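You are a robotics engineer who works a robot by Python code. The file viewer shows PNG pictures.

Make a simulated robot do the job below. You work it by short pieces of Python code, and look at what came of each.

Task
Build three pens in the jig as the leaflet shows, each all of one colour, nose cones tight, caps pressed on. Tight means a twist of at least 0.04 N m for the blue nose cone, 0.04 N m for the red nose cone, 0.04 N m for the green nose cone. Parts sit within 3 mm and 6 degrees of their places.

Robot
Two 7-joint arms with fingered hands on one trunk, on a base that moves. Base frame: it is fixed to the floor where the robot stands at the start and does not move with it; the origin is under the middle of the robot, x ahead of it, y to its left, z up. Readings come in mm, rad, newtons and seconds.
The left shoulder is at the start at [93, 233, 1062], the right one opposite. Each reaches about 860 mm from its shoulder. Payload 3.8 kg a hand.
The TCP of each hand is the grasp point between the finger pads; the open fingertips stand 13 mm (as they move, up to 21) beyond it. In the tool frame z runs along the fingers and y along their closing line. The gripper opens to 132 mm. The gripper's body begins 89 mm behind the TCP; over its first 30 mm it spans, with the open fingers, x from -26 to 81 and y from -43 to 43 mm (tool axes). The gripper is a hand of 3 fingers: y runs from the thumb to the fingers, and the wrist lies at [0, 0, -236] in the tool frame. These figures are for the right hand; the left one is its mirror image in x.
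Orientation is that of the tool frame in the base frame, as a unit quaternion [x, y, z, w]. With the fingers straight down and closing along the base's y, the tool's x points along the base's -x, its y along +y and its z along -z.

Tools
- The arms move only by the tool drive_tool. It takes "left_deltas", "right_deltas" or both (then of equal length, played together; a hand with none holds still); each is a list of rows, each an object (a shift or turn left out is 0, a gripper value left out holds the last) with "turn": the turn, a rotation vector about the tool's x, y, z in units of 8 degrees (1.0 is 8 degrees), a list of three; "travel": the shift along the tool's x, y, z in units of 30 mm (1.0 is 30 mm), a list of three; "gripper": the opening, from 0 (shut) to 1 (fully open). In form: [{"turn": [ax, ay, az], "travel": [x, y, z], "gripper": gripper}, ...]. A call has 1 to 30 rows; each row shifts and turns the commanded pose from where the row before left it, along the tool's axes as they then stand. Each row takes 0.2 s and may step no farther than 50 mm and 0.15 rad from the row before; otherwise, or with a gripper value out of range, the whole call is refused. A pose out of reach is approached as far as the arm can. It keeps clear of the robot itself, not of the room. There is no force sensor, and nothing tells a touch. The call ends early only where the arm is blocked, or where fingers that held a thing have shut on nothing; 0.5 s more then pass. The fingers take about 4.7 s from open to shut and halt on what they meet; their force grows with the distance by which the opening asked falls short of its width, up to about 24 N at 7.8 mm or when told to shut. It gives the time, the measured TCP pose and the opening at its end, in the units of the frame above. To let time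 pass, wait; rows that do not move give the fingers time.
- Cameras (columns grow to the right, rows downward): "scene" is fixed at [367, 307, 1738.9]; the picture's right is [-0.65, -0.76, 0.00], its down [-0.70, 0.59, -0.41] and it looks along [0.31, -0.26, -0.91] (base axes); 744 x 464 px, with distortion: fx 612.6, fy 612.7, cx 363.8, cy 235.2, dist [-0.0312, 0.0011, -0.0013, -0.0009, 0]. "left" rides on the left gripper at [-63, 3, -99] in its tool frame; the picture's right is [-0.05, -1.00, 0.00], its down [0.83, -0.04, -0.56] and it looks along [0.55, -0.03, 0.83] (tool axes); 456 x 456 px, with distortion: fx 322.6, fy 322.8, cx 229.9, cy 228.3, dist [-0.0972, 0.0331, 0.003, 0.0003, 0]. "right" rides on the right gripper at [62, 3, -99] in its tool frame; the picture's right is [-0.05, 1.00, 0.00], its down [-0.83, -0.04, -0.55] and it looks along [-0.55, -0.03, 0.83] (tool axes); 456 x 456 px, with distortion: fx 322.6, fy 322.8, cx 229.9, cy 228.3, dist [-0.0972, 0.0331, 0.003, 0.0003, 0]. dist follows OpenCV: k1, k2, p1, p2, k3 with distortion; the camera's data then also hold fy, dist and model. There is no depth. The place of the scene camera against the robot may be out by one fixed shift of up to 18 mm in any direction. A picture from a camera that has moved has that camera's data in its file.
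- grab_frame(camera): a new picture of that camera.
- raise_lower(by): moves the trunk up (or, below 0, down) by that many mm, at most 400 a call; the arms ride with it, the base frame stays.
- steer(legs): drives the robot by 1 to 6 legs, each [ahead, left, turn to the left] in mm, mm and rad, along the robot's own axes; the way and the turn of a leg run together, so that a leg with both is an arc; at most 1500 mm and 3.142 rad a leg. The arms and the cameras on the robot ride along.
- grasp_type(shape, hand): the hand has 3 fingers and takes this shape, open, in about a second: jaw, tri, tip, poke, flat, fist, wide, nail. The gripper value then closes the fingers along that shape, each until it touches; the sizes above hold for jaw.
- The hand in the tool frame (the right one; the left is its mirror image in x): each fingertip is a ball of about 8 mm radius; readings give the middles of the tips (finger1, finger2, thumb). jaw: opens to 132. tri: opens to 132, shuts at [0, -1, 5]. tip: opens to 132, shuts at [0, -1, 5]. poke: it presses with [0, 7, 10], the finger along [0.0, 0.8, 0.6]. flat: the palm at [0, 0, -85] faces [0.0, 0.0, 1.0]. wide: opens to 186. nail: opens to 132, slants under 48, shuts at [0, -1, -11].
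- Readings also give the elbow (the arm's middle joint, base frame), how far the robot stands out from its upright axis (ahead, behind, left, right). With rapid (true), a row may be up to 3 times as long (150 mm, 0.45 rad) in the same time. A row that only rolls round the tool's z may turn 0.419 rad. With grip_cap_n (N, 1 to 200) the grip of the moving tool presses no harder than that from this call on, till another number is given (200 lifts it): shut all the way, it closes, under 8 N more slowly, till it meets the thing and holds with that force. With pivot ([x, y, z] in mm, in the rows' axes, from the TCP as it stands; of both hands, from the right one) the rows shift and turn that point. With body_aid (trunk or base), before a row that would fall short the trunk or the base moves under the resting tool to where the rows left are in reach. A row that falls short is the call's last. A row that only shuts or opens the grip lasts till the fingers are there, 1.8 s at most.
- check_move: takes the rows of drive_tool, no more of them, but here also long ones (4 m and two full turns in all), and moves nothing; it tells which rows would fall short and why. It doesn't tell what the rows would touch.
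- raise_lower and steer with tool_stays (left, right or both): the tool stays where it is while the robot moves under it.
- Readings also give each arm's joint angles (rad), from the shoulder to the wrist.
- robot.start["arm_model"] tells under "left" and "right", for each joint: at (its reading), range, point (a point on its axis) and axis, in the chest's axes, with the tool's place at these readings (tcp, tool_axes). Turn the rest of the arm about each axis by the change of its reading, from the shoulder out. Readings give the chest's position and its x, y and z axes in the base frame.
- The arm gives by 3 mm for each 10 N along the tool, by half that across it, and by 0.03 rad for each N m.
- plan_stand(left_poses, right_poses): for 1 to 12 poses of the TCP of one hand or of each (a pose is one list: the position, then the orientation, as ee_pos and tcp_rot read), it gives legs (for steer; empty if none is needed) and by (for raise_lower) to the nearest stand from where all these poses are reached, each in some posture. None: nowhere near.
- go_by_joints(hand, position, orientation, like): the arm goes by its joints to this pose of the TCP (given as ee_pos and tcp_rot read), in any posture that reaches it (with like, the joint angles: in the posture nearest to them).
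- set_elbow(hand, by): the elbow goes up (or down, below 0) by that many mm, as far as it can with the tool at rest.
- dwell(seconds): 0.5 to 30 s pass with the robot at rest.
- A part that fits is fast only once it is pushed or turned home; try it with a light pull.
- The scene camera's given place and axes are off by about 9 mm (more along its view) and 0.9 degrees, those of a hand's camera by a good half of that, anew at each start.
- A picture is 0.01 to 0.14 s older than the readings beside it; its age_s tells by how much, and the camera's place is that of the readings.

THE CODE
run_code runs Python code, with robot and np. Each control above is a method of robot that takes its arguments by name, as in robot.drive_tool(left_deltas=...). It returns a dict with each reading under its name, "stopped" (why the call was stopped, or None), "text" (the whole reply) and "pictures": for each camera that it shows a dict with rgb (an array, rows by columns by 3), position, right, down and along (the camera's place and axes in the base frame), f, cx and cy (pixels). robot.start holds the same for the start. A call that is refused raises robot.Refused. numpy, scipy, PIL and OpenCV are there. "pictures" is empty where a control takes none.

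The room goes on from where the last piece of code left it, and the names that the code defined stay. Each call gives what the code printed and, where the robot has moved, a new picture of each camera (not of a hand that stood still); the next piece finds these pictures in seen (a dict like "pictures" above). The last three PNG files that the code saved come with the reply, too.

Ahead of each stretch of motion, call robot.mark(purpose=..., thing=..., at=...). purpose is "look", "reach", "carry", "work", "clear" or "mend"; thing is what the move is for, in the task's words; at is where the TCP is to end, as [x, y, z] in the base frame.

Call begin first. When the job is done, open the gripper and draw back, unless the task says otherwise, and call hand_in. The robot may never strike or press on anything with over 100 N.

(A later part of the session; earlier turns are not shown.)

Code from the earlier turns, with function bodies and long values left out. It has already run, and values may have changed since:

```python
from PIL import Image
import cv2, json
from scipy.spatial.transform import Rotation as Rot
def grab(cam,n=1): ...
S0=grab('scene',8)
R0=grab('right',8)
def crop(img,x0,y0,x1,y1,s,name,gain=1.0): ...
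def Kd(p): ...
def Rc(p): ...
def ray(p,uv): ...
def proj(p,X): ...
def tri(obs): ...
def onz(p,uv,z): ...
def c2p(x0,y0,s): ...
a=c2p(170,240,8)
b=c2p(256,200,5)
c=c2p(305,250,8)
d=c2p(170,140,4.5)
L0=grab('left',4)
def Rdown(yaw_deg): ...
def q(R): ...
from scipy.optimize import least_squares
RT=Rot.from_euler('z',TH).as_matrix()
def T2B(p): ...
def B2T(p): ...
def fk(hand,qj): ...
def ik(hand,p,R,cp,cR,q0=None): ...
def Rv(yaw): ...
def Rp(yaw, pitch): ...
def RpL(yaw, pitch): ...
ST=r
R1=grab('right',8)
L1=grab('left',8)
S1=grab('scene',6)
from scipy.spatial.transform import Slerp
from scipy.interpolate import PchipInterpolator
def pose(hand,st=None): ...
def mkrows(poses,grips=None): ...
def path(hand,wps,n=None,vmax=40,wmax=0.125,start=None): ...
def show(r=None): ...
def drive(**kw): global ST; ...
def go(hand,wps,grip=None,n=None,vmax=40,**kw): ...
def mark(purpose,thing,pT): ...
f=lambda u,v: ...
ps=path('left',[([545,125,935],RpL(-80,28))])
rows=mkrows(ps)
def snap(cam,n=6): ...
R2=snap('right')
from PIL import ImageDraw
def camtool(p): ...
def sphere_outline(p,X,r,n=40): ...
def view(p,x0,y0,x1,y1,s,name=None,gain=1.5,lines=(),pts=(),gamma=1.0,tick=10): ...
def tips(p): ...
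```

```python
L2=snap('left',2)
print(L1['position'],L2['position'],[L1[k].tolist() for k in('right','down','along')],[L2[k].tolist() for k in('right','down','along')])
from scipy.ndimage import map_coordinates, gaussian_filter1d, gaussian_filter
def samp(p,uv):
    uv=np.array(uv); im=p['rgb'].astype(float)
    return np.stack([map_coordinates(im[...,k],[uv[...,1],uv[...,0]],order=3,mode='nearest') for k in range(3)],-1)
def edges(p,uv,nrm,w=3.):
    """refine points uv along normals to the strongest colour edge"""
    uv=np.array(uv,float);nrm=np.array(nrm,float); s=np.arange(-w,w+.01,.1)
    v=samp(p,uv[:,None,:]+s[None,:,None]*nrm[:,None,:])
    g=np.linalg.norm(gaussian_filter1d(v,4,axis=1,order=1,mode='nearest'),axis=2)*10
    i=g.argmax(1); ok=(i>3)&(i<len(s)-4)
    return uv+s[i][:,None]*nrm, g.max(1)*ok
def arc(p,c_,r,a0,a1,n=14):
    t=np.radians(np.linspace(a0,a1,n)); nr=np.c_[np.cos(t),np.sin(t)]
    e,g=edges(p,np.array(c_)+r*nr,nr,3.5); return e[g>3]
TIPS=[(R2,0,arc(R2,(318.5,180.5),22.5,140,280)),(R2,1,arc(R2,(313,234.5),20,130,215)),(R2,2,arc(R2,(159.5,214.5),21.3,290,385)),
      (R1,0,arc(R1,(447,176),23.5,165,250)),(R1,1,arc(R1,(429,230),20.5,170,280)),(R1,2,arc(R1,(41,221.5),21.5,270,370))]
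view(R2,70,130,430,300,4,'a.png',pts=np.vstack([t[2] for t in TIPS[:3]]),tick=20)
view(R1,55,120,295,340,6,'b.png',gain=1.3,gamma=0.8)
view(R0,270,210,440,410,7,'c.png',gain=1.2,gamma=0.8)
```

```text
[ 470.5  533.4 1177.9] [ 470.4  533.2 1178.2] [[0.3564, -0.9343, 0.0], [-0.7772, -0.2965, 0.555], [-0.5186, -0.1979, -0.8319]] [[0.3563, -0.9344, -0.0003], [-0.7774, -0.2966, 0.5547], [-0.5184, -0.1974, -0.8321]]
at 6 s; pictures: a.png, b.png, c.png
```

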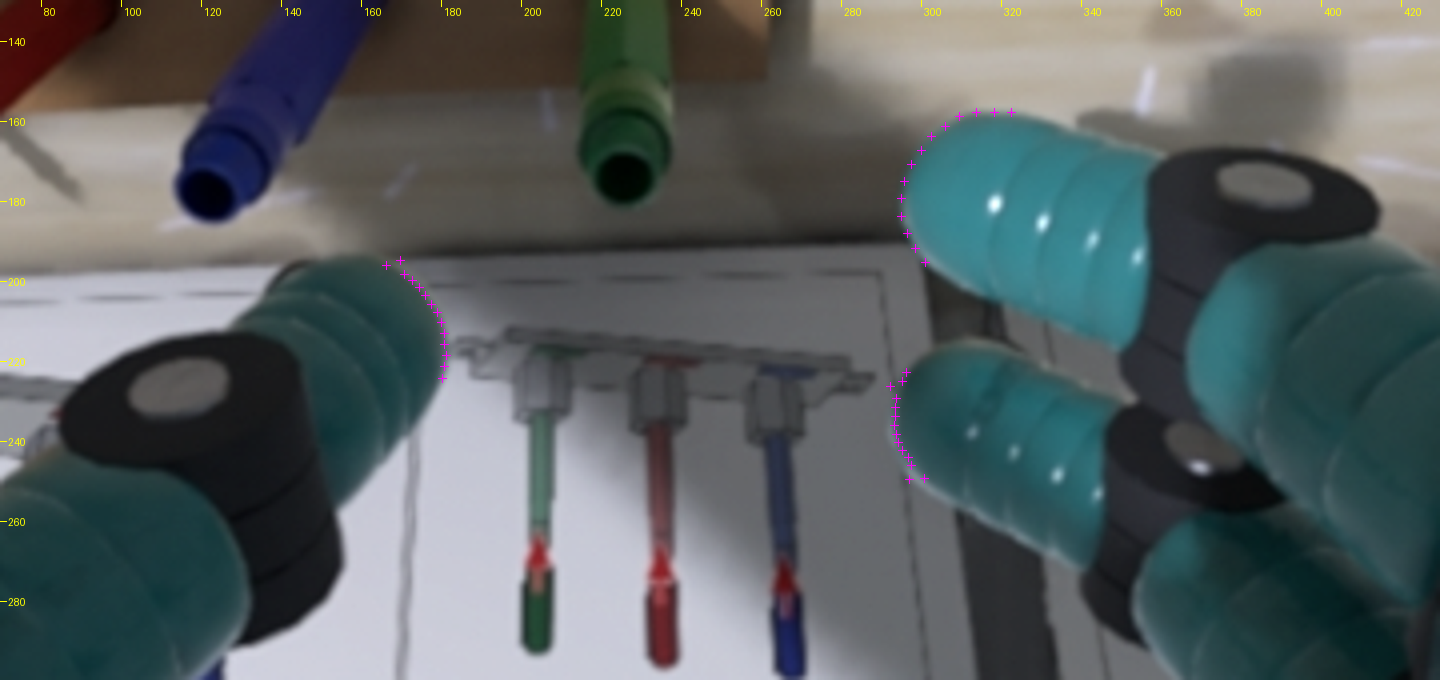

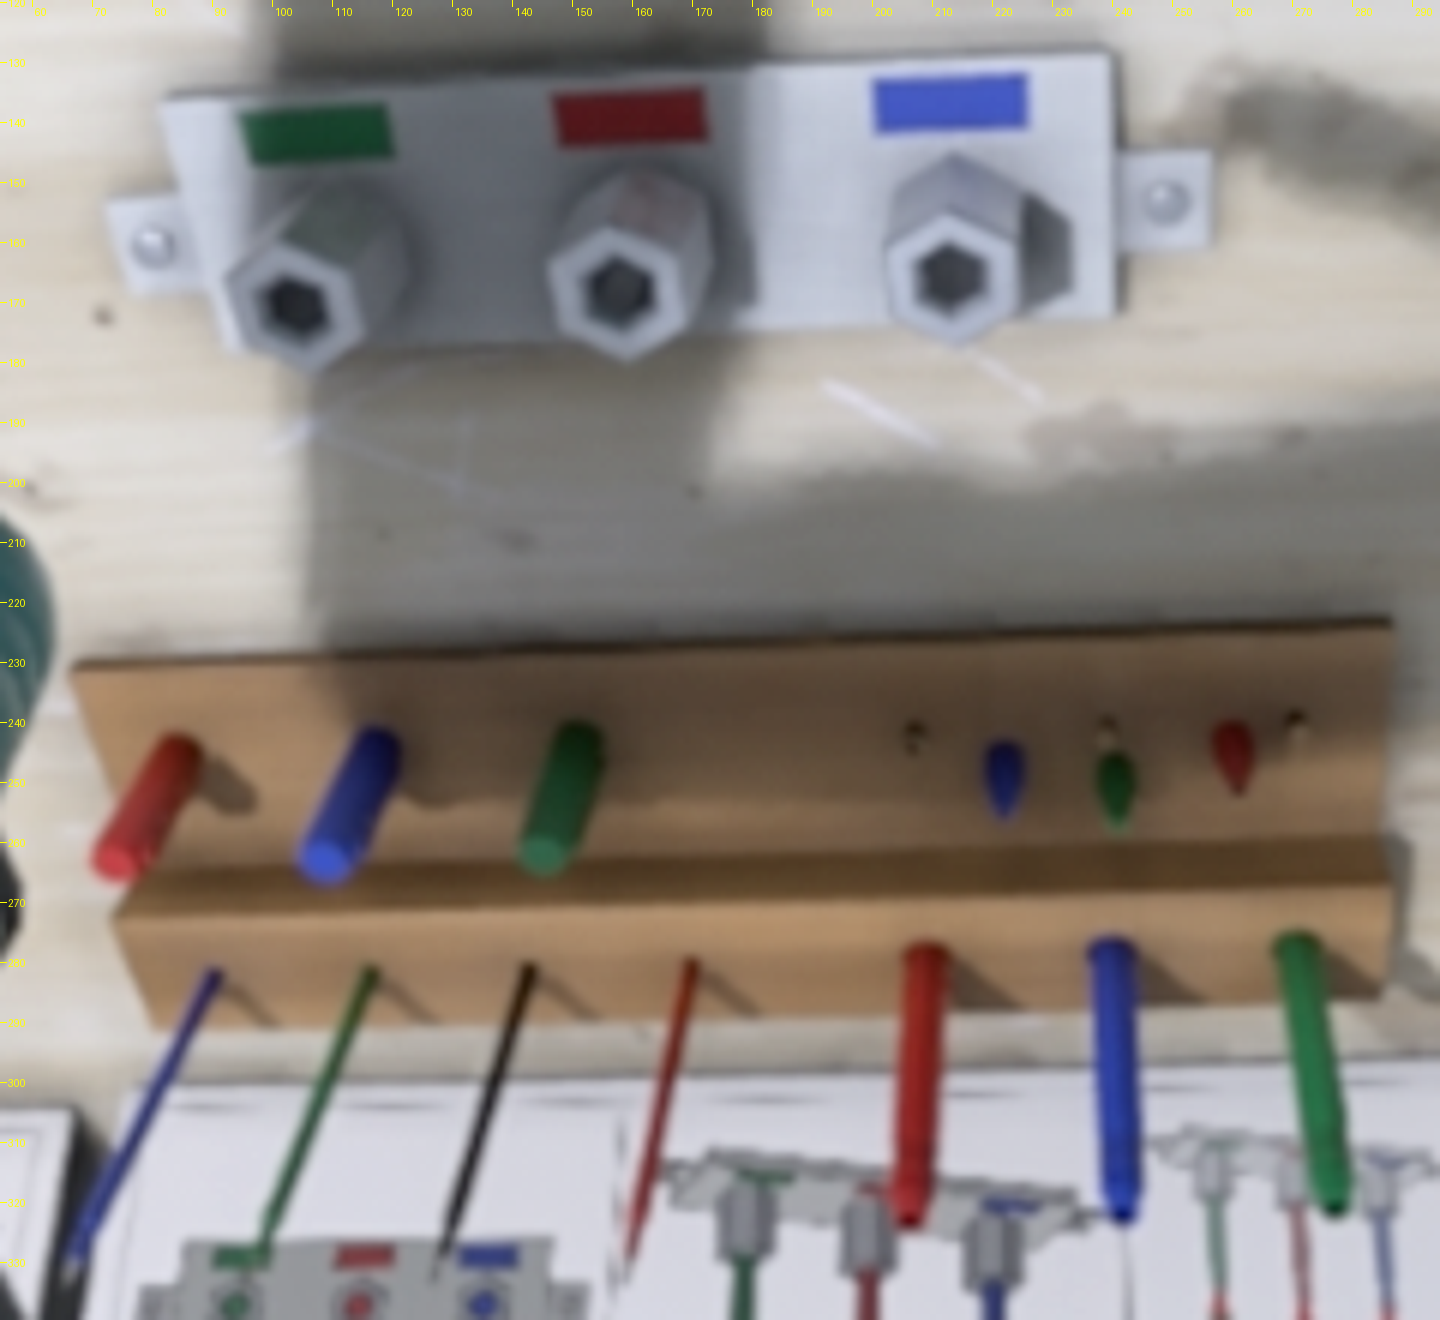

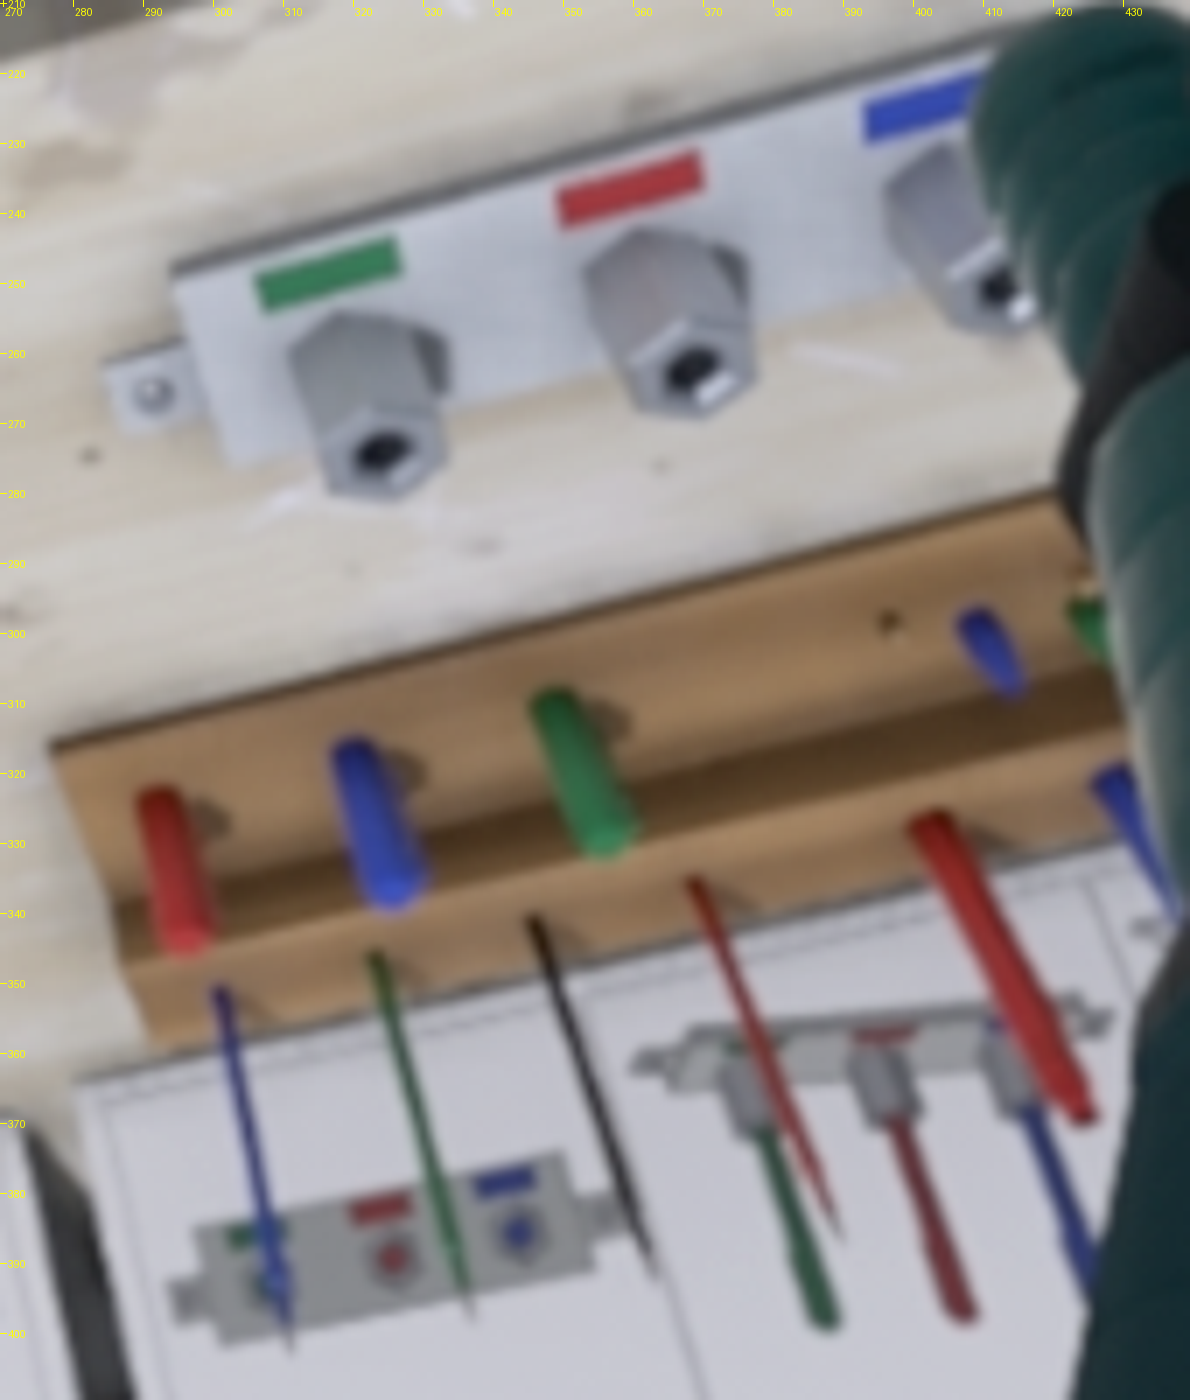

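```python
PIC=dict(S0=S0,R0=R0,R1=R1,R2=R2)
r0=c2p(270,210,7); r1=c2p(55,120,6); r2=c2p(0,10,5.4); r2f=c2p(0,0,2.8); s4=c2p(0,0,4)
OBS={}
def add(pic,fn,**kw):
    for k,v in kw.items(): OBS.setdefault(k,{})[pic]=fn(*v)
add('S0',c,screwR=(806,141),screwL=(179,1124),sockG=(696,253),sockR=(507,550),sockB=(306,862),labG=(802,381),labR=(621,673),spot=(773,27),spot2=(192,430))
add('S0',a,barG=(136,611),barB=(313,380),barR=(483,157),peg1=(835,517),peg2=(686,728),peg3=(531,943),coneG=(602,671),coneR=(546,835),coneB=(713,559))
add('S0',d,capR=(774,260),capB=(692,374),capG=(604,495),refBb=(639,212),refGb=(570,303),refKb=(501,397),refRb=(429,493),refB=(618,58),refG=(544,160),refK=(467,257),refR=(386,360),faR=(362,90),faB=(300,164))
add('S0',s4,icG=(423,1111),icR=(474,1052),icB=(523,995),grid=(522,958))
add('R0',r0,screwR=(153,394),sockG=(385,454),sockR=(694,371),labG=(328,274),labR=(630,190),spot=(90,456),spot2=(660,467),barR=(1080,1116),capR=(186,936),capB=(394,889),capG=(605,838),refBb=(219,992),refGb=(375,957),refKb=(533,921),refRb=(695,884),refB=(293,1353),refG=(472,1319),refK=(655,1279),refR=(842,1241),faR=(392,1257),faB=(518,1234),coneB=(1016,691))
add('R1',r1,screwR=(152,247),screwL=(1166,202),sockG=(294,305),sockR=(618,292),sockB=(950,277),labG=(317,135),labR=(630,118),labB=(951,103),spot=(103,317),spot2=(694,491),barG=(1335,1208),barB=(1122,1214),barR=(909,1221),coneB=(1004,816),coneG=(1118,827),coneR=(1239,792),peg3=(1297,733),peg2=(1106,740),capR=(116,860),capB=(325,861),capG=(543,855),refBb=(215,974),refGb=(371,972),refKb=(529,969),refRb=(691,965),refK=(433,1281),refR=(625,1281),faR=(358,1307),faB=(484,1305))
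add('R1',f,icG=(186,415),icR=(266,412),icB=(346,410),grid=(374,381))
add('R2',r2,barG=(1221,888),barB=(659,908),barR=(132,936),peg1=(408,129),peg2=(802,101),peg3=(1207,78),coneB=(560,212),coneG=(811,242),coneR=(1063,137),refRb=(33,677))
add('R2',r2f,icG=(718,966),icR=(612,969),icB=(510,972),grid=(467,1012))
CAL={k:np.zeros(6) for k in('scene','left','right')}; PTS={}
def corr(p,x=None,extra=None):
    """picture with the calibrated camera pose"""
    x=CAL[p['cam']] if x is None else x
    R_=Rc(p); pos=p['position']+R_@x[:3]; R_=R_@Rot.from_rotvec(x[3:]/1000).as_matrix()
    if extra is not None: pos=pos+extra[:3]; R_=Rot.from_rotvec(extra[3:]/1000).as_matrix()@R_
    o=dict(p); o.update(position=pos,right=R_[:,0],down=R_[:,1],along=R_[:,2]); return o
CT={}; CTS={'left':[camtool(p_) for p_ in (L0,L1,L2)],'right':[camtool(p_) for p_ in (R0,R1,R2)]}
def updCT():
    for h in CTS: CT[h]=(np.mean([x[0] for x in CTS[h]],0),Rot.from_matrix(np.array([x[1] for x in CTS[h]])).mean().as_matrix())
updCT()
def toolpose(p):
    """tool pose from the (uncorrected) camera pose"""
    c_,M_=CT[p['cam']]; R_=Rc(p)@M_.T; return p['position']-R_@c_,R_
LOOSE={'R0':(2.,3.)}
def BA(verbose=True):
    names=[k for k in OBS if len(OBS[k])>1]; pics=list(PIC); cams=list(CAL)
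    X0=[PTS[k] if k in PTS else tri([(corr(PIC[i]),uv) for i,uv in OBS[k].items()])[0] for k in names]
    x0=np.r_[np.concatenate([CAL[k] for k in cams]),np.zeros(6*len(pics)),np.ravel(X0),np.zeros(3*len(TIPS)),8.]
    idx={i:[j for j,k in enumerate(names) if i in OBS[k]] for i in pics}; uvs={i:np.array([OBS[names[j]][i] for j in idx[i]]) for i in pics}
    tn=[]
    for p,k,e in TIPS:
        K,dd=Kd(p); n_=cv2.undistortPointsIter(e[:,None,:],K,dd,None,None,(3,50,1e-10))[:,0]; n_=np.c_[n_,np.ones(len(n_))]; tn.append(n_/np.linalg.norm(n_,axis=1)[:,None])
    def un(x):
        o=18+6*len(pics); return dict(zip(cams,x[:18].reshape(3,6))),x[18:o].reshape(-1,6),x[o:o+3*len(names)].reshape(-1,3),x[o+3*len(names):-1].reshape(-1,3),x[-1]
    def fun(x,det=False):
        cal,ex,X,dt,rad=un(x); res=[];D={}
        for i,e in zip(pics,ex):
            rr=np.atleast_2d(proj(corr(PIC[i],cal[PIC[i]['cam']],e),X[idx[i]]))-uvs[i]; D[i]=rr; res.append(rr.ravel()/0.3)
            sp,sr=LOOSE.get(i,(.15,.3)); res.append(e/np.r_[[sp]*3,[sr]*3])
        for k in cams: res.append(cal[k]/(np.r_[6,6,10,10,10,10] if k=='scene' else np.r_[3,3,5,6,6,6]))
        for j,((p,k,e),n_) in enumerate(zip(TIPS,tn)):
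            c_,M_=CT[p['cam']]; xx=cal[p['cam']]; o=c_+M_@xx[:3]; V_=n_@(M_@Rot.from_rotvec(xx[3:]/1000).as_matrix()).T
            C=np.array(p['st'][p['cam']+'_fingertips'][k])+dt[j]
            rr=np.linalg.norm(np.cross(C-o,V_),axis=1)-rad; res+= [rr/0.3,dt[j]/0.3]
        res.append([(rad-8)/0.3])
        return D if det else np.concatenate(res)
    s=least_squares(fun,x0,loss='soft_l1',f_scale=2.,max_nfev=40)
    cal,ex,X,dt,rad=un(s.x); CAL.update({k:v.copy() for k,v in cal.items()}); PTS.update(dict(zip(names,X)))
    cov=np.sqrt(np.diag(np.linalg.inv(s.jac.T@s.jac)))
    for j,k in enumerate(cams): print(k,cal[k],'+-',cov[6*j:6*j+6])
    D=fun(s.x,True)
    for i,e in zip(pics,ex): print(i,'rms %.2f'%np.sqrt((D[i]**2).mean()),e,[(names[j],r_.round(1).tolist()) for j,r_ in zip(idx[i],D[i]) if np.abs(r_).max()>.8])
    print('tip r',round(rad,2),'dt',dt.round(1).tolist())
    if verbose:
        for k in names: print(' ',k,B2T(PTS[k]))
BA()
```

```text
scene [-0.4   6.46  2.07 18.53 15.98 14.82] +- [2.95 2.74 1.2  3.24 3.07 1.83]
left [-0. -0. -0. -0.  0.  0.] +- [3. 3. 5. 6. 6. 6.]
right [-4.37 -0.76  3.68 -5.73  3.04  0.21] +- [0.28 0.23 0.47 1.15 1.53 2.27]
S0 rms 0.13 [-0.    0.   -0.   -0.01 -0.01 -0.01] []
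R0 rms 0.14 [ 0.73 -0.79  0.89  1.36  0.21 -0.16] []
R1 rms 0.17 [ 0.   -0.    0.    0.02 -0.01 -0.05] []
R2 rms 0.11 [-0.01  0.01 -0.01 -0.01  0.01  0.05] []
tip r 7.92 dt [[-1.1, -0.2, -0.2], [0.7, -0.2, 0.4], [-0.0, 0.0, -0.0], [-0.4, 0.3, -0.3], [0.4, 0.2, 0.1], [0.1, 0.0, 0.0]]
  screwR [ 568.28 -177.5   805.25]
  screwL [572.33  56.65 804.73]
  sockG [ 569.25 -130.36  844.45]
  sockR [570.61 -60.38 844.29]
  sockB [572.51   9.26 841.33]
  labG [ 543.22 -129.98  810.13]
  labR [544.16 -59.74 810.44]
  spot [ 587.19 -197.96  799.86]
  spot2 [643.81 -61.94 799.9 ]
  barG [776.71  86.73 919.78]
  barB [775.62  36.52 919.89]
  barR [774.96 -13.79 919.81]
  peg1 [713.26 -12.12 816.38]
  peg2 [714.2   37.77 815.7 ]
  peg3 [714.91  87.73 815.59]
  coneG [729.08  40.03 833.16]
  coneR [719.89  71.06 832.53]
  coneB [723.5   10.83 833.54]
  capR [ 710.56 -212.53  853.68]
  capB [ 711.26 -157.49  855.05]
  capG [ 712.71 -102.43  854.21]
  refBb [ 771.78 -213.82  830.61]
  refGb [ 772.67 -168.54  830.72]
  refKb [ 772.8  -123.43  831.31]
  refRb [773.83 -78.39 831.39]
  refB [ 771.6  -213.8   936.83]
  refG [ 770.99 -167.93  937.33]
  refK [ 772.05 -123.51  936.73]
  refR [772.96 -78.47 937.07]
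  faR [ 875.64 -190.35  863.29]
  faB [ 876.5  -152.48  863.47]
  icG [912.43 100.75 916.5 ]
  icR [911.4   73.51 917.01]
  icB [910.63  47.06 917.47]
  grid [915.39  36.56 925.7 ]
at 6 s; pictures: none, as the robot has not moved
```

```python
def rays(p,uv):
    K,dd=Kd(p); uv=np.array(uv,float).reshape(-1,1,2)
    n_=cv2.undistortPointsIter(uv,K,dd,None,None,(3,50,1e-10))[:,0]; n_=np.c_[n_,np.ones(len(n_))]@Rc(p).T
    return n_/np.linalg.norm(n_,axis=1)[:,None]
def circ(C,r,ax=(0,0,1),a0=0,a1=360,n=37):
    ax=np.array(ax,float); ax/=np.linalg.norm(ax); e1=RT[:,0]-ax*(RT[:,0]@ax); e1/=np.linalg.norm(e1); e2=np.cross(ax,e1)
    t=np.radians(np.linspace(a0,a1,n)); return np.array(C)+r*(np.outer(np.cos(t),e1)+np.outer(np.sin(t),e2))
def sides(p,C,ax,ss,r,w=3.):
    """offsets (mm) of both silhouette edges from the axis C+s*ax; returns s, lo, hi, strengths, lateral dir, pixels"""
    ax=np.array(ax,float)/np.linalg.norm(ax); C=np.array(C,float); ss=np.array(ss,float)
    lat=np.cross(ax,C-p['position']); lat/=np.linalg.norm(lat); out=[];G=[];E=[]
    for sg in (-1,1):
        X=C+np.outer(ss,ax)+sg*np.outer(r*np.ones(len(ss)),lat); uv=np.atleast_2d(proj(p,X)); tg=np.atleast_2d(proj(p,X+ax))-uv
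        nr=np.c_[-tg[:,1],tg[:,0]]; nr/=np.linalg.norm(nr,axis=1)[:,None]
        e,g=edges(p,uv,nr,w); v=rays(p,e); m=np.cross(ax,v); m/=np.linalg.norm(m,axis=1)[:,None]
        out.append(m@(p['position']-C)); G.append(g);E.append(e)
    return ss,out[0],out[1],np.array(G),lat,np.vstack(E)
p=corr(R2); allE=[]
for k in ('barG','barB','barR'):
    ss,lo,hi,G,lat,E=sides(p,PTS[k],[0,0,1],[-1,-12,-16,-20,-30,-40,-55,-70,-80],np.array([4.3,5.6,5.6,5.6,5.8,5.8,5.8,5.8,5.8]),2.5); allE.append(E)
    print(k,'dia',hi-lo,'mid',(hi+lo)/2)
for k in ('coneR','coneG','coneB'):
    C=PTS[k].copy(); C[2]=815; X=circ(C,5.5,n=25)[:-1]; uv=proj(p,X); nr=uv-proj(p,C); nr/=np.linalg.norm(nr,axis=1)[:,None]
    e,g=edges(p,uv,nr,2.5); allE.append(e); Y=np.array([onz(p,u,815) for u in e]); print(k,np.linalg.norm(Y[:12]-Y[12:],axis=1))
view(R2,0,10,280,200,5.4,'c.png',gain=1.4,gamma=0.7,pts=np.vstack(allE),lines=[proj(p,circ(PTS['barG']+[0,0,dz],r_)) for dz,r_ in((0,3.2),(-8,5.5),(-22,5.5),(-89,7))])
P_,R_=toolpose(R2); print('tool',B2T(P_),(RT.T@R_).round(4).tolist())
for uv,xp in ((r2f(1080,492),21),(r2f(1040,677),-3),(r2f(321,635),9)):
    o,v=ray(p,uv); o=R_.T@(o-P_); v=R_.T@v; print(o+v*(xp-o[0])/v[0])
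print('cam in tool',o)
```

```text
barG dia [ 6.91 11.41 10.49 10.63 11.44 13.05 12.91 12.8  12.64] mid [-0.02  0.03 -0.18 -0.21 -0.6  -0.17 -0.06 -0.16 -0.14]
barB dia [ 8.5  11.17 11.42  9.69 13.35 13.49 13.73 13.55 13.5 ] mid [-0.    0.   -0.07  0.12  0.1   0.07  0.02  0.11  0.11]
barR dia [ 8.5  11.14 11.24 10.89 12.02 12.15 11.95 12.16 12.44] mid [-0.   -0.02  0.08  0.3   0.11  0.12  0.12  0.22  0.17]
coneR [11.24 11.62 11.69 12.15 12.24 12.26 12.55 11.34 11.67 11.66 11.71 11.57]
coneG [12.16 11.76 12.14 12.36 11.47 10.12 10.44 12.76 11.96 13.27 13.14 12.24]
coneB [12.12 12.22 12.65 11.73 11.18 11.2  11.7   9.71 12.72 13.52 13.15 12.42]
tool [773.06  92.33 965.63] [[-1.0, -0.0001, -0.001], [-0.0001, 1.0, 0.0015], [0.001, 0.0015, -1.0]]
[ 21.    41.14 -13.95]
[ -3.    42.06 -12.65]
[  9.   -37.9  -15.59]
cam in tool [ 60.18  -0.71 -95.32]
at 6 s; pictures: c.png
```

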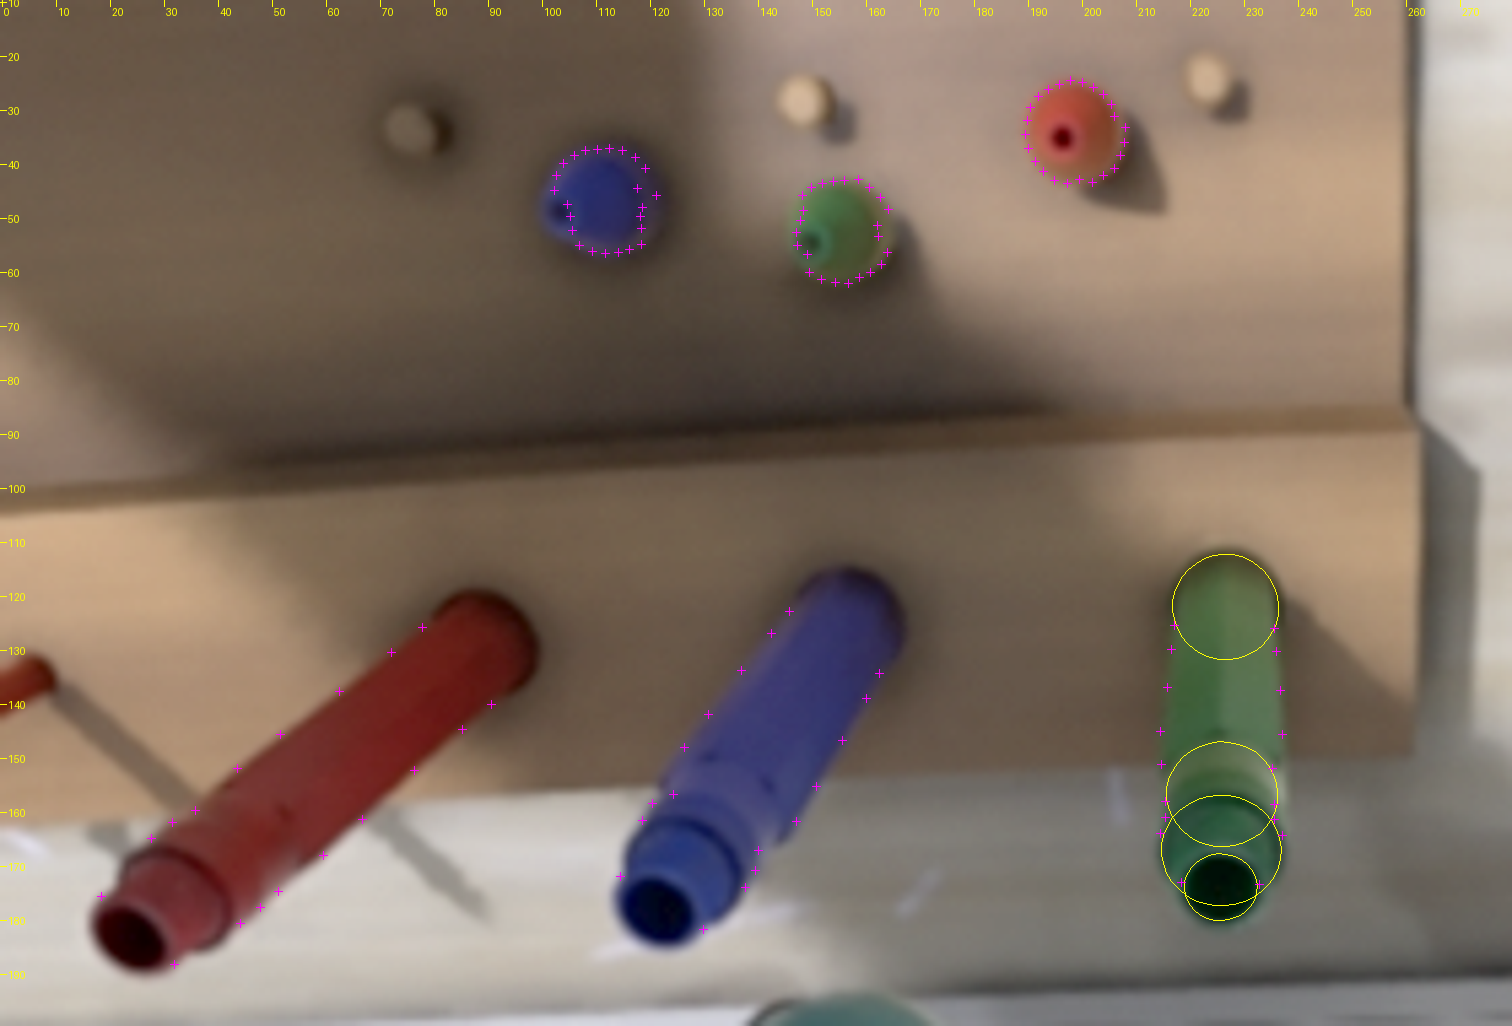

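```python
def now(hand):
    p=snap(hand,1); return toolpose(p)
def go(hand,wps,grip=None,n=None,vmax=40,wmax=0.125,**kw):
    ps=path(hand,wps,n,vmax,wmax,start=now(hand)); rows=mkrows(ps,None if grip is None else [grip/132]*(len(ps)-1))
    r=drive(**{hand+'_deltas':rows},**kw); rep(hand,ps[-1]); return r
def rep(hand,goal=None):
    p=snap(hand,1); P_,R_=toolpose(p)
    s='' if goal is None else f' err {B2T(P_-goal[0])} roterr(mrad) {1000*B2T(Rot.from_matrix(R_@goal[1].T).as_rotvec())}'
    print(f"t={ST['clock']} {hand} at {B2T(P_)}{s} read {B2T(ST[hand+'_ee_pos'])} w={ST[hand+'_gripper_width']} tips {ST[hand+'_fingertips']} stopped={ST['stopped']}")
def tcp_for(pT,R,off): return np.array(pT,float)-RT.T@R@np.array(off,float)
Rg=Rv(59); g_=tcp_for([776.7,86.7,885],Rg,[0,2.9,4.7]); print(g_)
mark('reach','green barrel',g_)
go('right',[(g_+[0,0,40],Rg),(g_,None)],grip=22,vmax=15)
R3=snap('right'); PIC['R3']=R3; p=corr(R3)
view(R3,0,0,456,456,3,'a.png',gain=1.3,gamma=0.8,pts=proj(p,np.array(list(PTS.values()))),lines=[sphere_outline(p,X,8) for X in tips(R3)],tick=20)
```

```text
[779.19  85.21 889.7 ]
NOTE ["right joints allow a turn about the tool's z of: [4.712, -1.396]"]
t=9.4 right at [778.85  85.49 889.95] err [-0.33  0.28  0.25] roterr(mrad) [-1.13  2.41 -1.44] read [779.37  87.54 890.5 ] w=20.6 tips [[12.2, 18.6, 5.4], [-12.5, 19.0, 4.8], [0.9, -19.8, 3.6]] stopped=None
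at 9 s; pictures: scene, right, a.png
```

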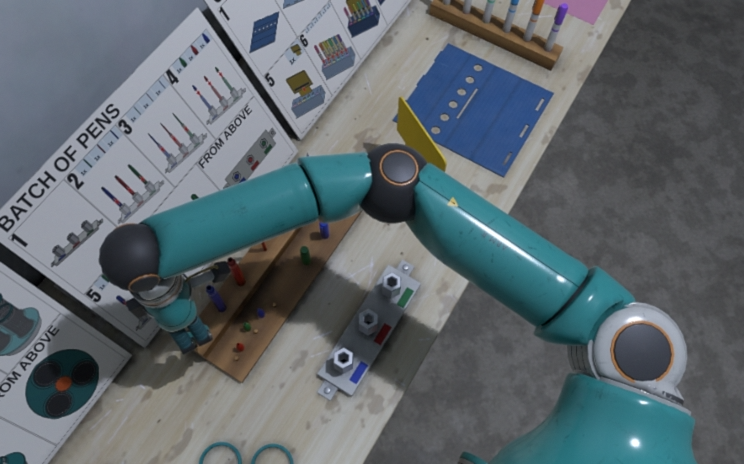

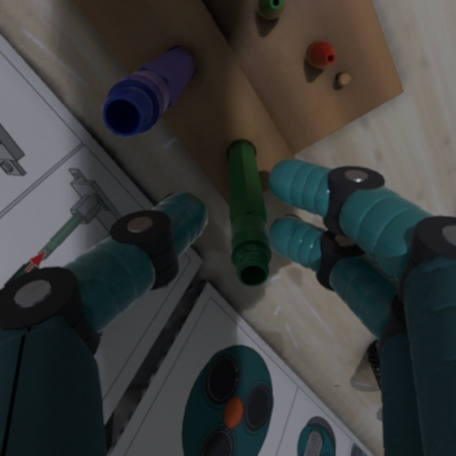

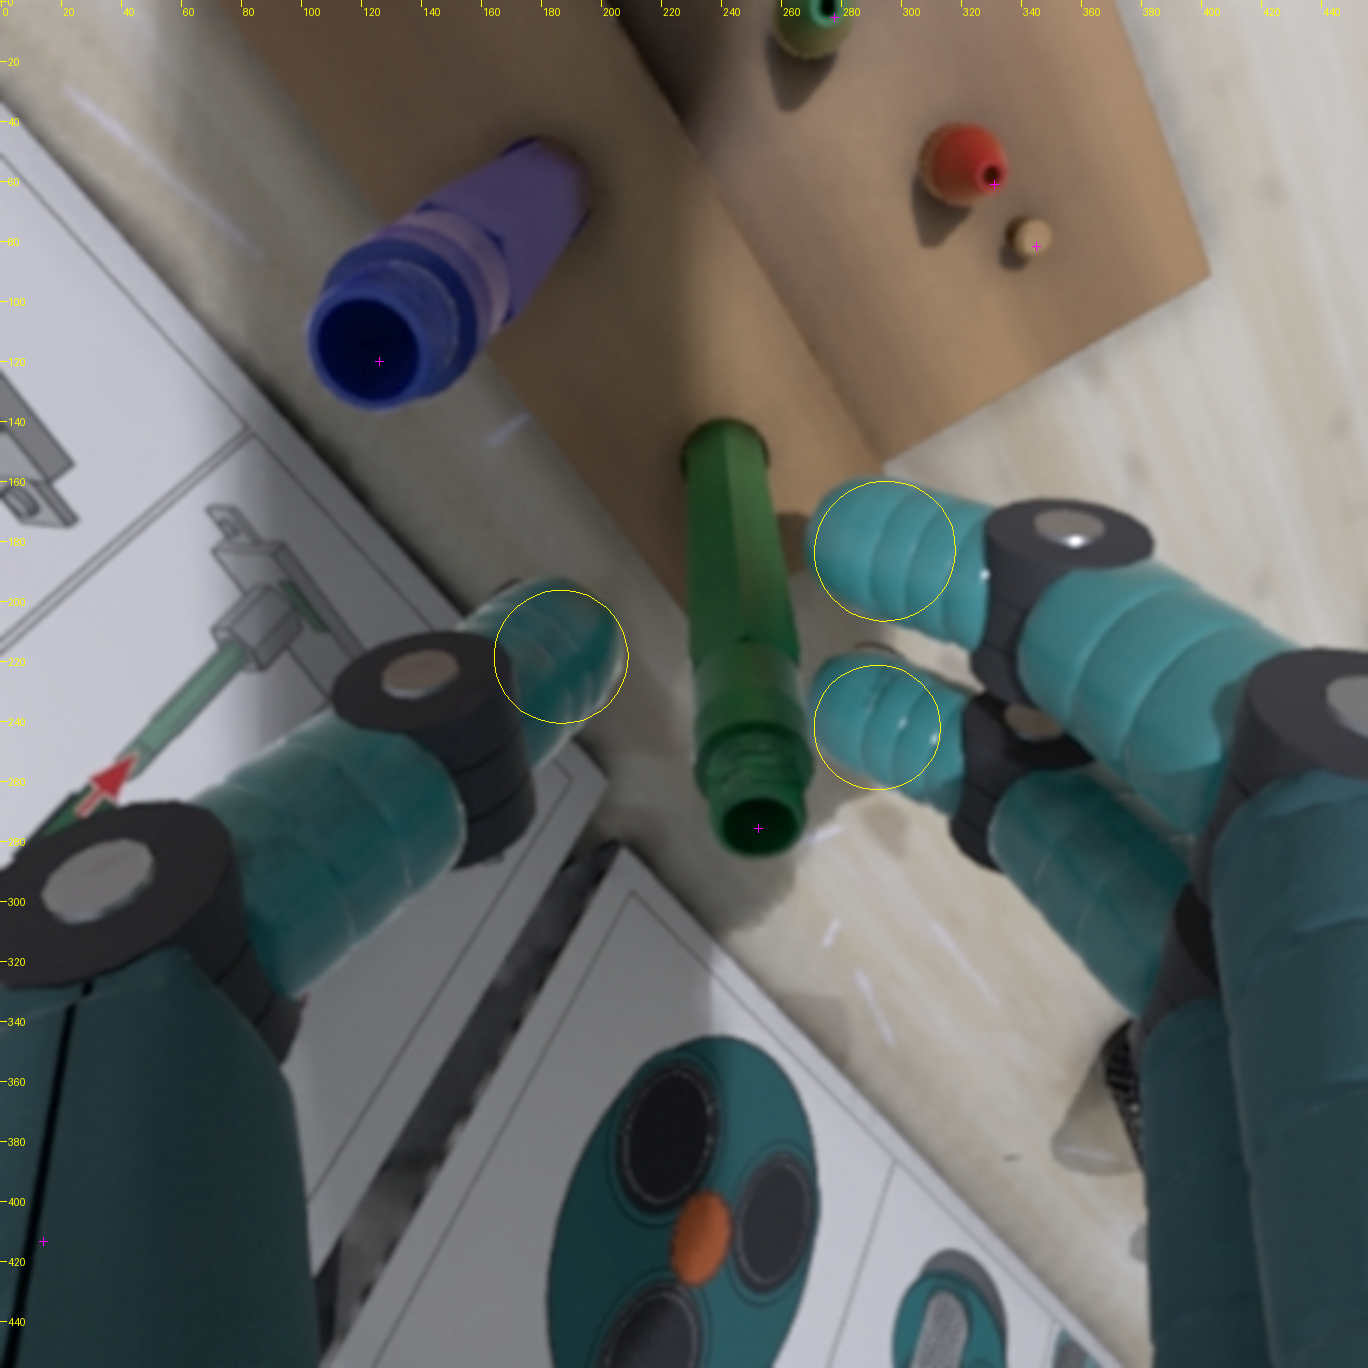

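```python
r3=c2p(0,0,3)
add('R3',r3,barB=(368,348),barG=(760,826),coneR=(991,175),coneG=(828,8),peg3=(1033,237),rackL=(1210,275),stepL=(884,468))
add('R2',r2,stepL=(1421,428)); add('R1',r1,rackL=(1391,629),stepL=(1391,885)); add('S0',a,rackL=(573,1132),stepL=(268,918))
for p_ in (R0,R1,R2,R3): c_,M_=camtool(p_); print(c_,Rot.from_matrix(M_).as_rotvec().round(4).tolist())
CTS['right'].append(camtool(R3)); updCT()
TIPS+=[(R3,0,arc(R3,(291,182),23,140,280)),(R3,1,arc(R3,(290,238.5),20.5,130,230)),(R3,2,arc(R3,(186,214.5),21.5,280,385))]
BA(False)
def intool(p,X): P_,R_=toolpose(p); return R_.T@(np.array(X)-P_)
for k in ('barG','barB','barR','spot','coneR'): print(k,B2T(PTS[k]),intool(R3,PTS[k]))
print(intool(R3,corr(R3)['position']))
```

```text
[ 61.5    4.   -98.42] [-0.4484, -0.4769, 1.5708]
[ 61.77   3.27 -99.5 ] [-0.4537, -0.4766, 1.5722]
[ 60.82   3.91 -98.5 ] [-0.4514, -0.4741, 1.573]
[ 63.49   3.08 -98.19] [-0.4515, -0.4768, 1.5697]
scene [-0.71  7.26  1.16 20.49 16.48 12.71] +- [2.88 2.5  1.14 2.75 3.   1.6 ]
left [-0. -0. -0.  0. -0. -0.] +- [3. 3. 5. 6. 6. 6.]
right [-3.76 -0.38  3.76 -5.66 -0.01 -2.61] +- [0.19 0.19 0.39 0.88 1.02 1.67]
S0 rms 0.24 [-0.    0.   -0.   -0.01 -0.01 -0.01] [('stepL', [0.3, 1.6])]
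R0 rms 0.13 [ 0.84 -0.69  1.83  1.7  -0.6  -0.33] []
R1 rms 0.48 [-0.05  0.    0.01  0.01  0.07  0.  ] [('stepL', [-1.0, -3.5])]
R2 rms 0.48 [-0.04 -0.32 -0.18 -0.22  0.02  0.01] [('stepL', [-2.5, 0.1])]
R3 rms 2.00 [ 0.1   0.31  0.16  0.18 -0.01 -0.04] [('stepL', [0.1, 7.5])]
tip r 7.92 dt [[-0.9, -0.2, -0.2], [0.9, -0.2, 0.5], [0.0, 0.1, 0.0], [-0.1, 0.2, -0.2], [0.7, 0.1, 0.2], [0.0, -0.1, -0.1], [-1.0, -0.3, -0.2], [0.2, -0.8, 0.2], [-0.5, -0.0, -0.3]]
barG [776.11  86.52 921.04] [  1.12   2.78 -30.94]
barB [775.95  36.15 919.82] [ 44.32 -23.11 -29.66]
barR [775.28 -14.18 920.04] [ 87.76 -48.54 -29.82]
spot [ 587.45 -198.84  801.08] [342.62  16.65  89.87]
coneR [720.1   70.3  832.09] [43.72 42.2  58.18]
[ 60.33  -0.29 -95.31]
at 9 s; pictures: none, as the robot has not moved
```

```python
OBS.pop('stepL');PTS.pop('stepL')
for i in ('R1','R2','R3'): LOOSE[i]=(0.4,1.0)
BA(False)
for k in ('barG','barB','barR','spot','coneR'): print(k,B2T(PTS[k]),intool(R3,PTS[k]))
print(intool(R3,corr(R3)['position']))
p=corr(R3)
view(R3,200,130,320,300,8,'a.png',gain=1.5,gamma=0.7,lines=[proj(p,circ(PTS['barG']+[0,0,dz],r_)) for dz,r_ in((0,3.3),(-9,5.6),(-23,5.6),(-90,7.2))])
```

```text
scene [-0.28  7.44  1.99 19.96 15.96 15.09] +- [3.02 2.6  1.4  2.9  3.22 2.  ]
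left [-0.  0.  0.  0.  0.  0.] +- [3. 3. 5. 6. 6. 6.]
right [-3.88 -0.5   3.64 -6.26  1.49 -0.08] +- [0.26 0.25 0.43 1.59 1.69 2.02]
S0 rms 0.13 [-0.    0.   -0.   -0.01 -0.01 -0.01] []
R0 rms 0.13 [ 0.45 -0.61  1.1   1.6   0.11 -0.24] []
R1 rms 0.18 [-0.05 -0.03 -0.    0.06  0.25 -0.25] []
R2 rms 0.13 [-0.06 -0.46 -0.12 -0.57 -0.2   0.46] []
R3 rms 0.09 [ 0.11  0.52  0.09  0.4   0.1  -0.27] []
tip r 7.9 dt [[-0.9, -0.1, -0.2], [0.9, -0.1, 0.5], [0.1, 0.1, 0.1], [-0.2, 0.3, -0.3], [0.6, 0.2, 0.1], [0.2, 0.0, 0.1], [-0.9, -0.2, -0.2], [0.2, -0.7, 0.2], [-0.4, 0.0, -0.2]]
barG [776.09  86.54 921.18] [  1.11   2.81 -31.08]
barB [775.75  36.24 920.08] [ 44.34 -22.89 -29.93]
barR [775.   -14.   920.19] [ 87.75 -48.21 -29.97]
spot [ 587.21 -198.14  800.52] [342.14  17.21  90.43]
coneR [720.02  70.6  832.61] [43.51 42.42 57.66]
[ 60.49  -0.39 -95.35]
at 9 s; pictures: a.png
```

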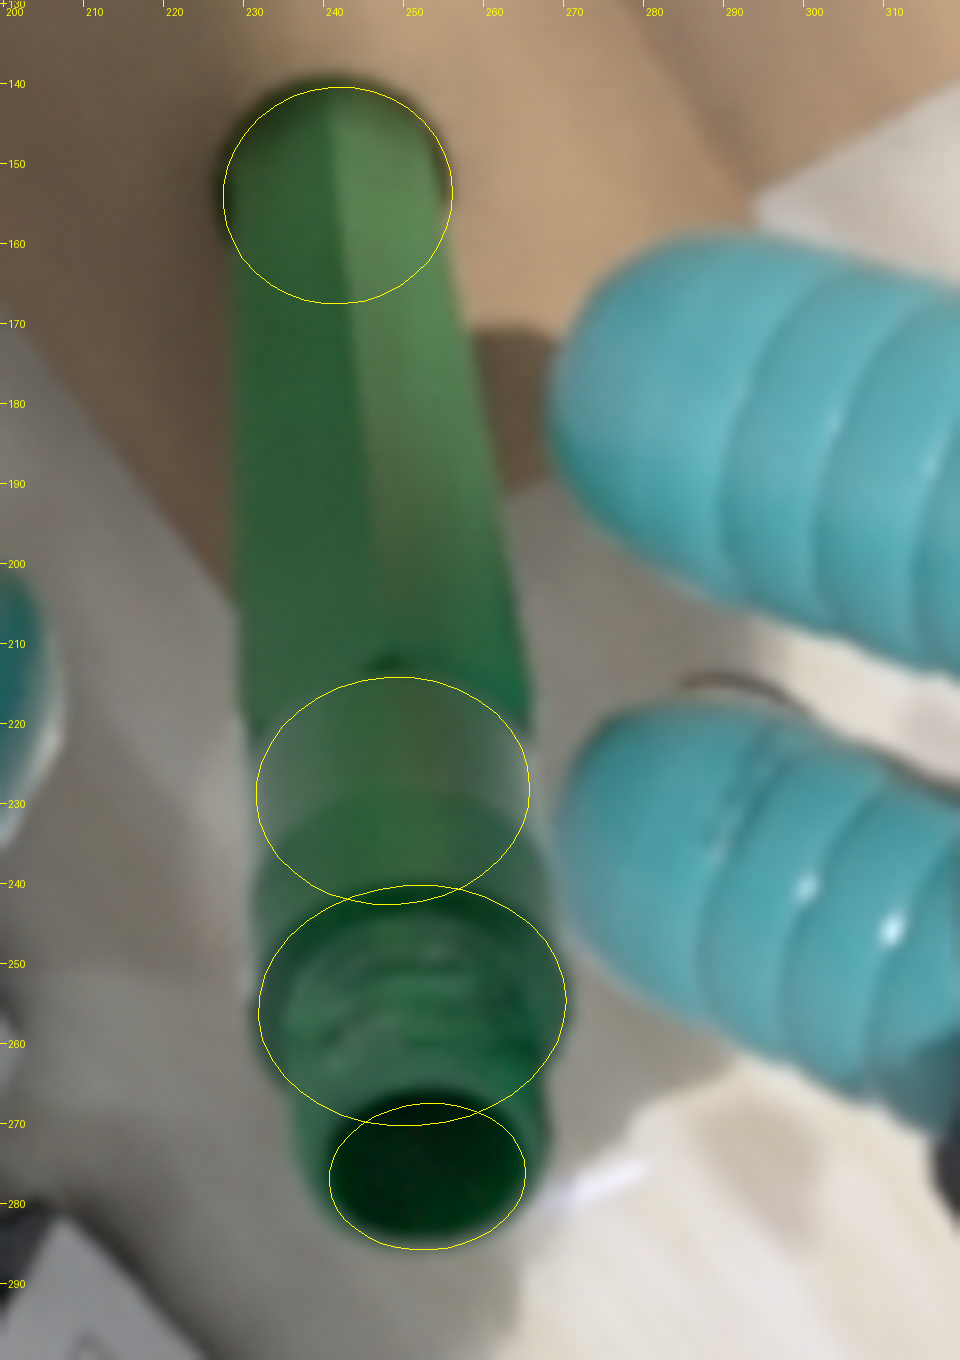

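```python
X=onz(corr(R3),(252.7,275.2),920.2); e=intool(R3,X); print(e)
mark('reach','green barrel',g_)
drive(right_deltas=[{'travel':[float(e[0]-0.1)/30,0,0],'gripper':0}]+[{'gripper':0}],grip_cap_n=10); rep('right')
R4=snap('right')
view(R4,160,120,330,300,7,'a.png',gain=1.5,gamma=0.7)
```

```text
[  0.83   2.78 -30.1 ]
NOTE ["right joints allow a turn about the tool's z of: [4.712, -1.396]"]
t=11.0 right at [778.93  85.99 889.75] read [778.16  85.72 889.  ] w=1.0 tips [[12.7, 7.1, 4.5], [-11.7, 6.8, 4.7], [0.2, -8.7, 3.6]] stopped=None
at 11 s; pictures: scene, right, a.png
```

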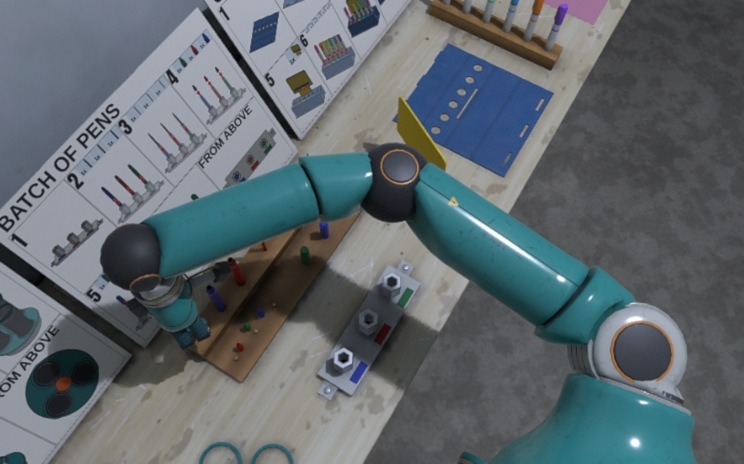

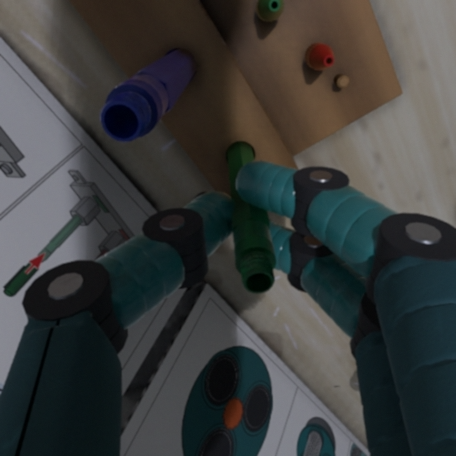

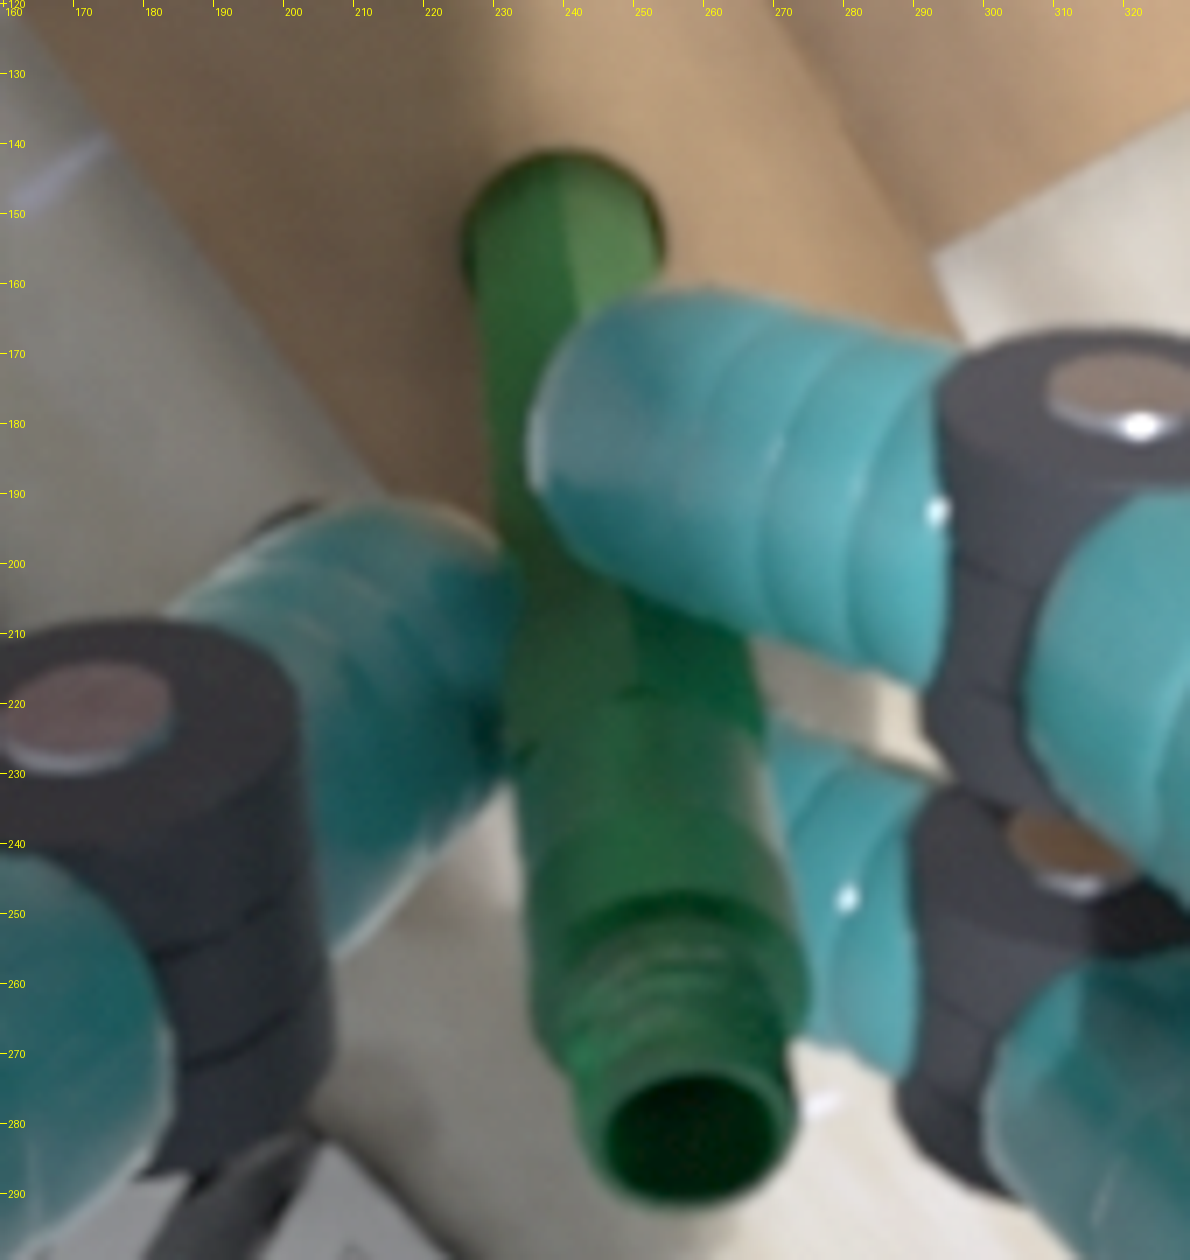

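```python
P_,R_=now('right'); up=B2T(P_)+[0,0,60]
mark('carry','green barrel',up)
go('right',[(up,None)],vmax=14)
R5=snap('right'); S5=snap('scene',6)
view(R5,160,100,330,300,7,'a.png',gain=1.5,gamma=0.7)
view(S5,150,280,260,380,9,'b.png',gain=1.3,gamma=0.8)
for wps in ([([545,125,935],RpL(-80,28))],[([620,235,1010],RpL(-45,52)),([548,122,935],RpL(-82,22))],[([630,235,1010],RpL(-45,52)),([555,122,935],RpL(-85,20))]):
    ps=path('left',wps); rows=mkrows(ps); print(len(rows),robot.check_move(left_deltas=rows)['text'])
```

```text
NOTE ["right joints allow a turn about the tool's z of: [4.712, -1.222]"]
t=12.9 right at [779.28  85.66 949.95] err [ 0.35 -0.33  0.2 ] roterr(mrad) [ 0.08  0.1  -0.8 ] read [778.05  86.39 950.7 ] w=0.3 tips [[12.7, 7.1, 4.5], [-11.7, 6.8, 4.7], [0.2, -8.7, 3.6]] stopped=None
19 left hand would fall short: row 12, 13, 14, 15, 16 (row 12: joint 4 at its end (1 is at the shoulder); short by 17.0 mm and 0.105 rad; another posture of the arm reaches the last pose; with body_aid the robot looks for a place from which the rows are in reach)
left fingertips at the last pose, as now bent (base frame): [[552.0, 310.0, 944.0], [547.0, 320.0, 923.0], [417.0, 246.0, 934.0]]
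21 every row is in reach
left fingertips at the last pose, as now bent (base frame): [[556.0, 307.0, 945.0], [552.0, 315.0, 923.0], [420.0, 246.0, 935.0]]
21 every row is in reach
left fingertips at the last pose, as now bent (base frame): [[564.0, 305.0, 946.0], [561.0, 313.0, 923.0], [425.0, 252.0, 935.0]]
at 13 s; pictures: scene, right, a.png, b.png
```

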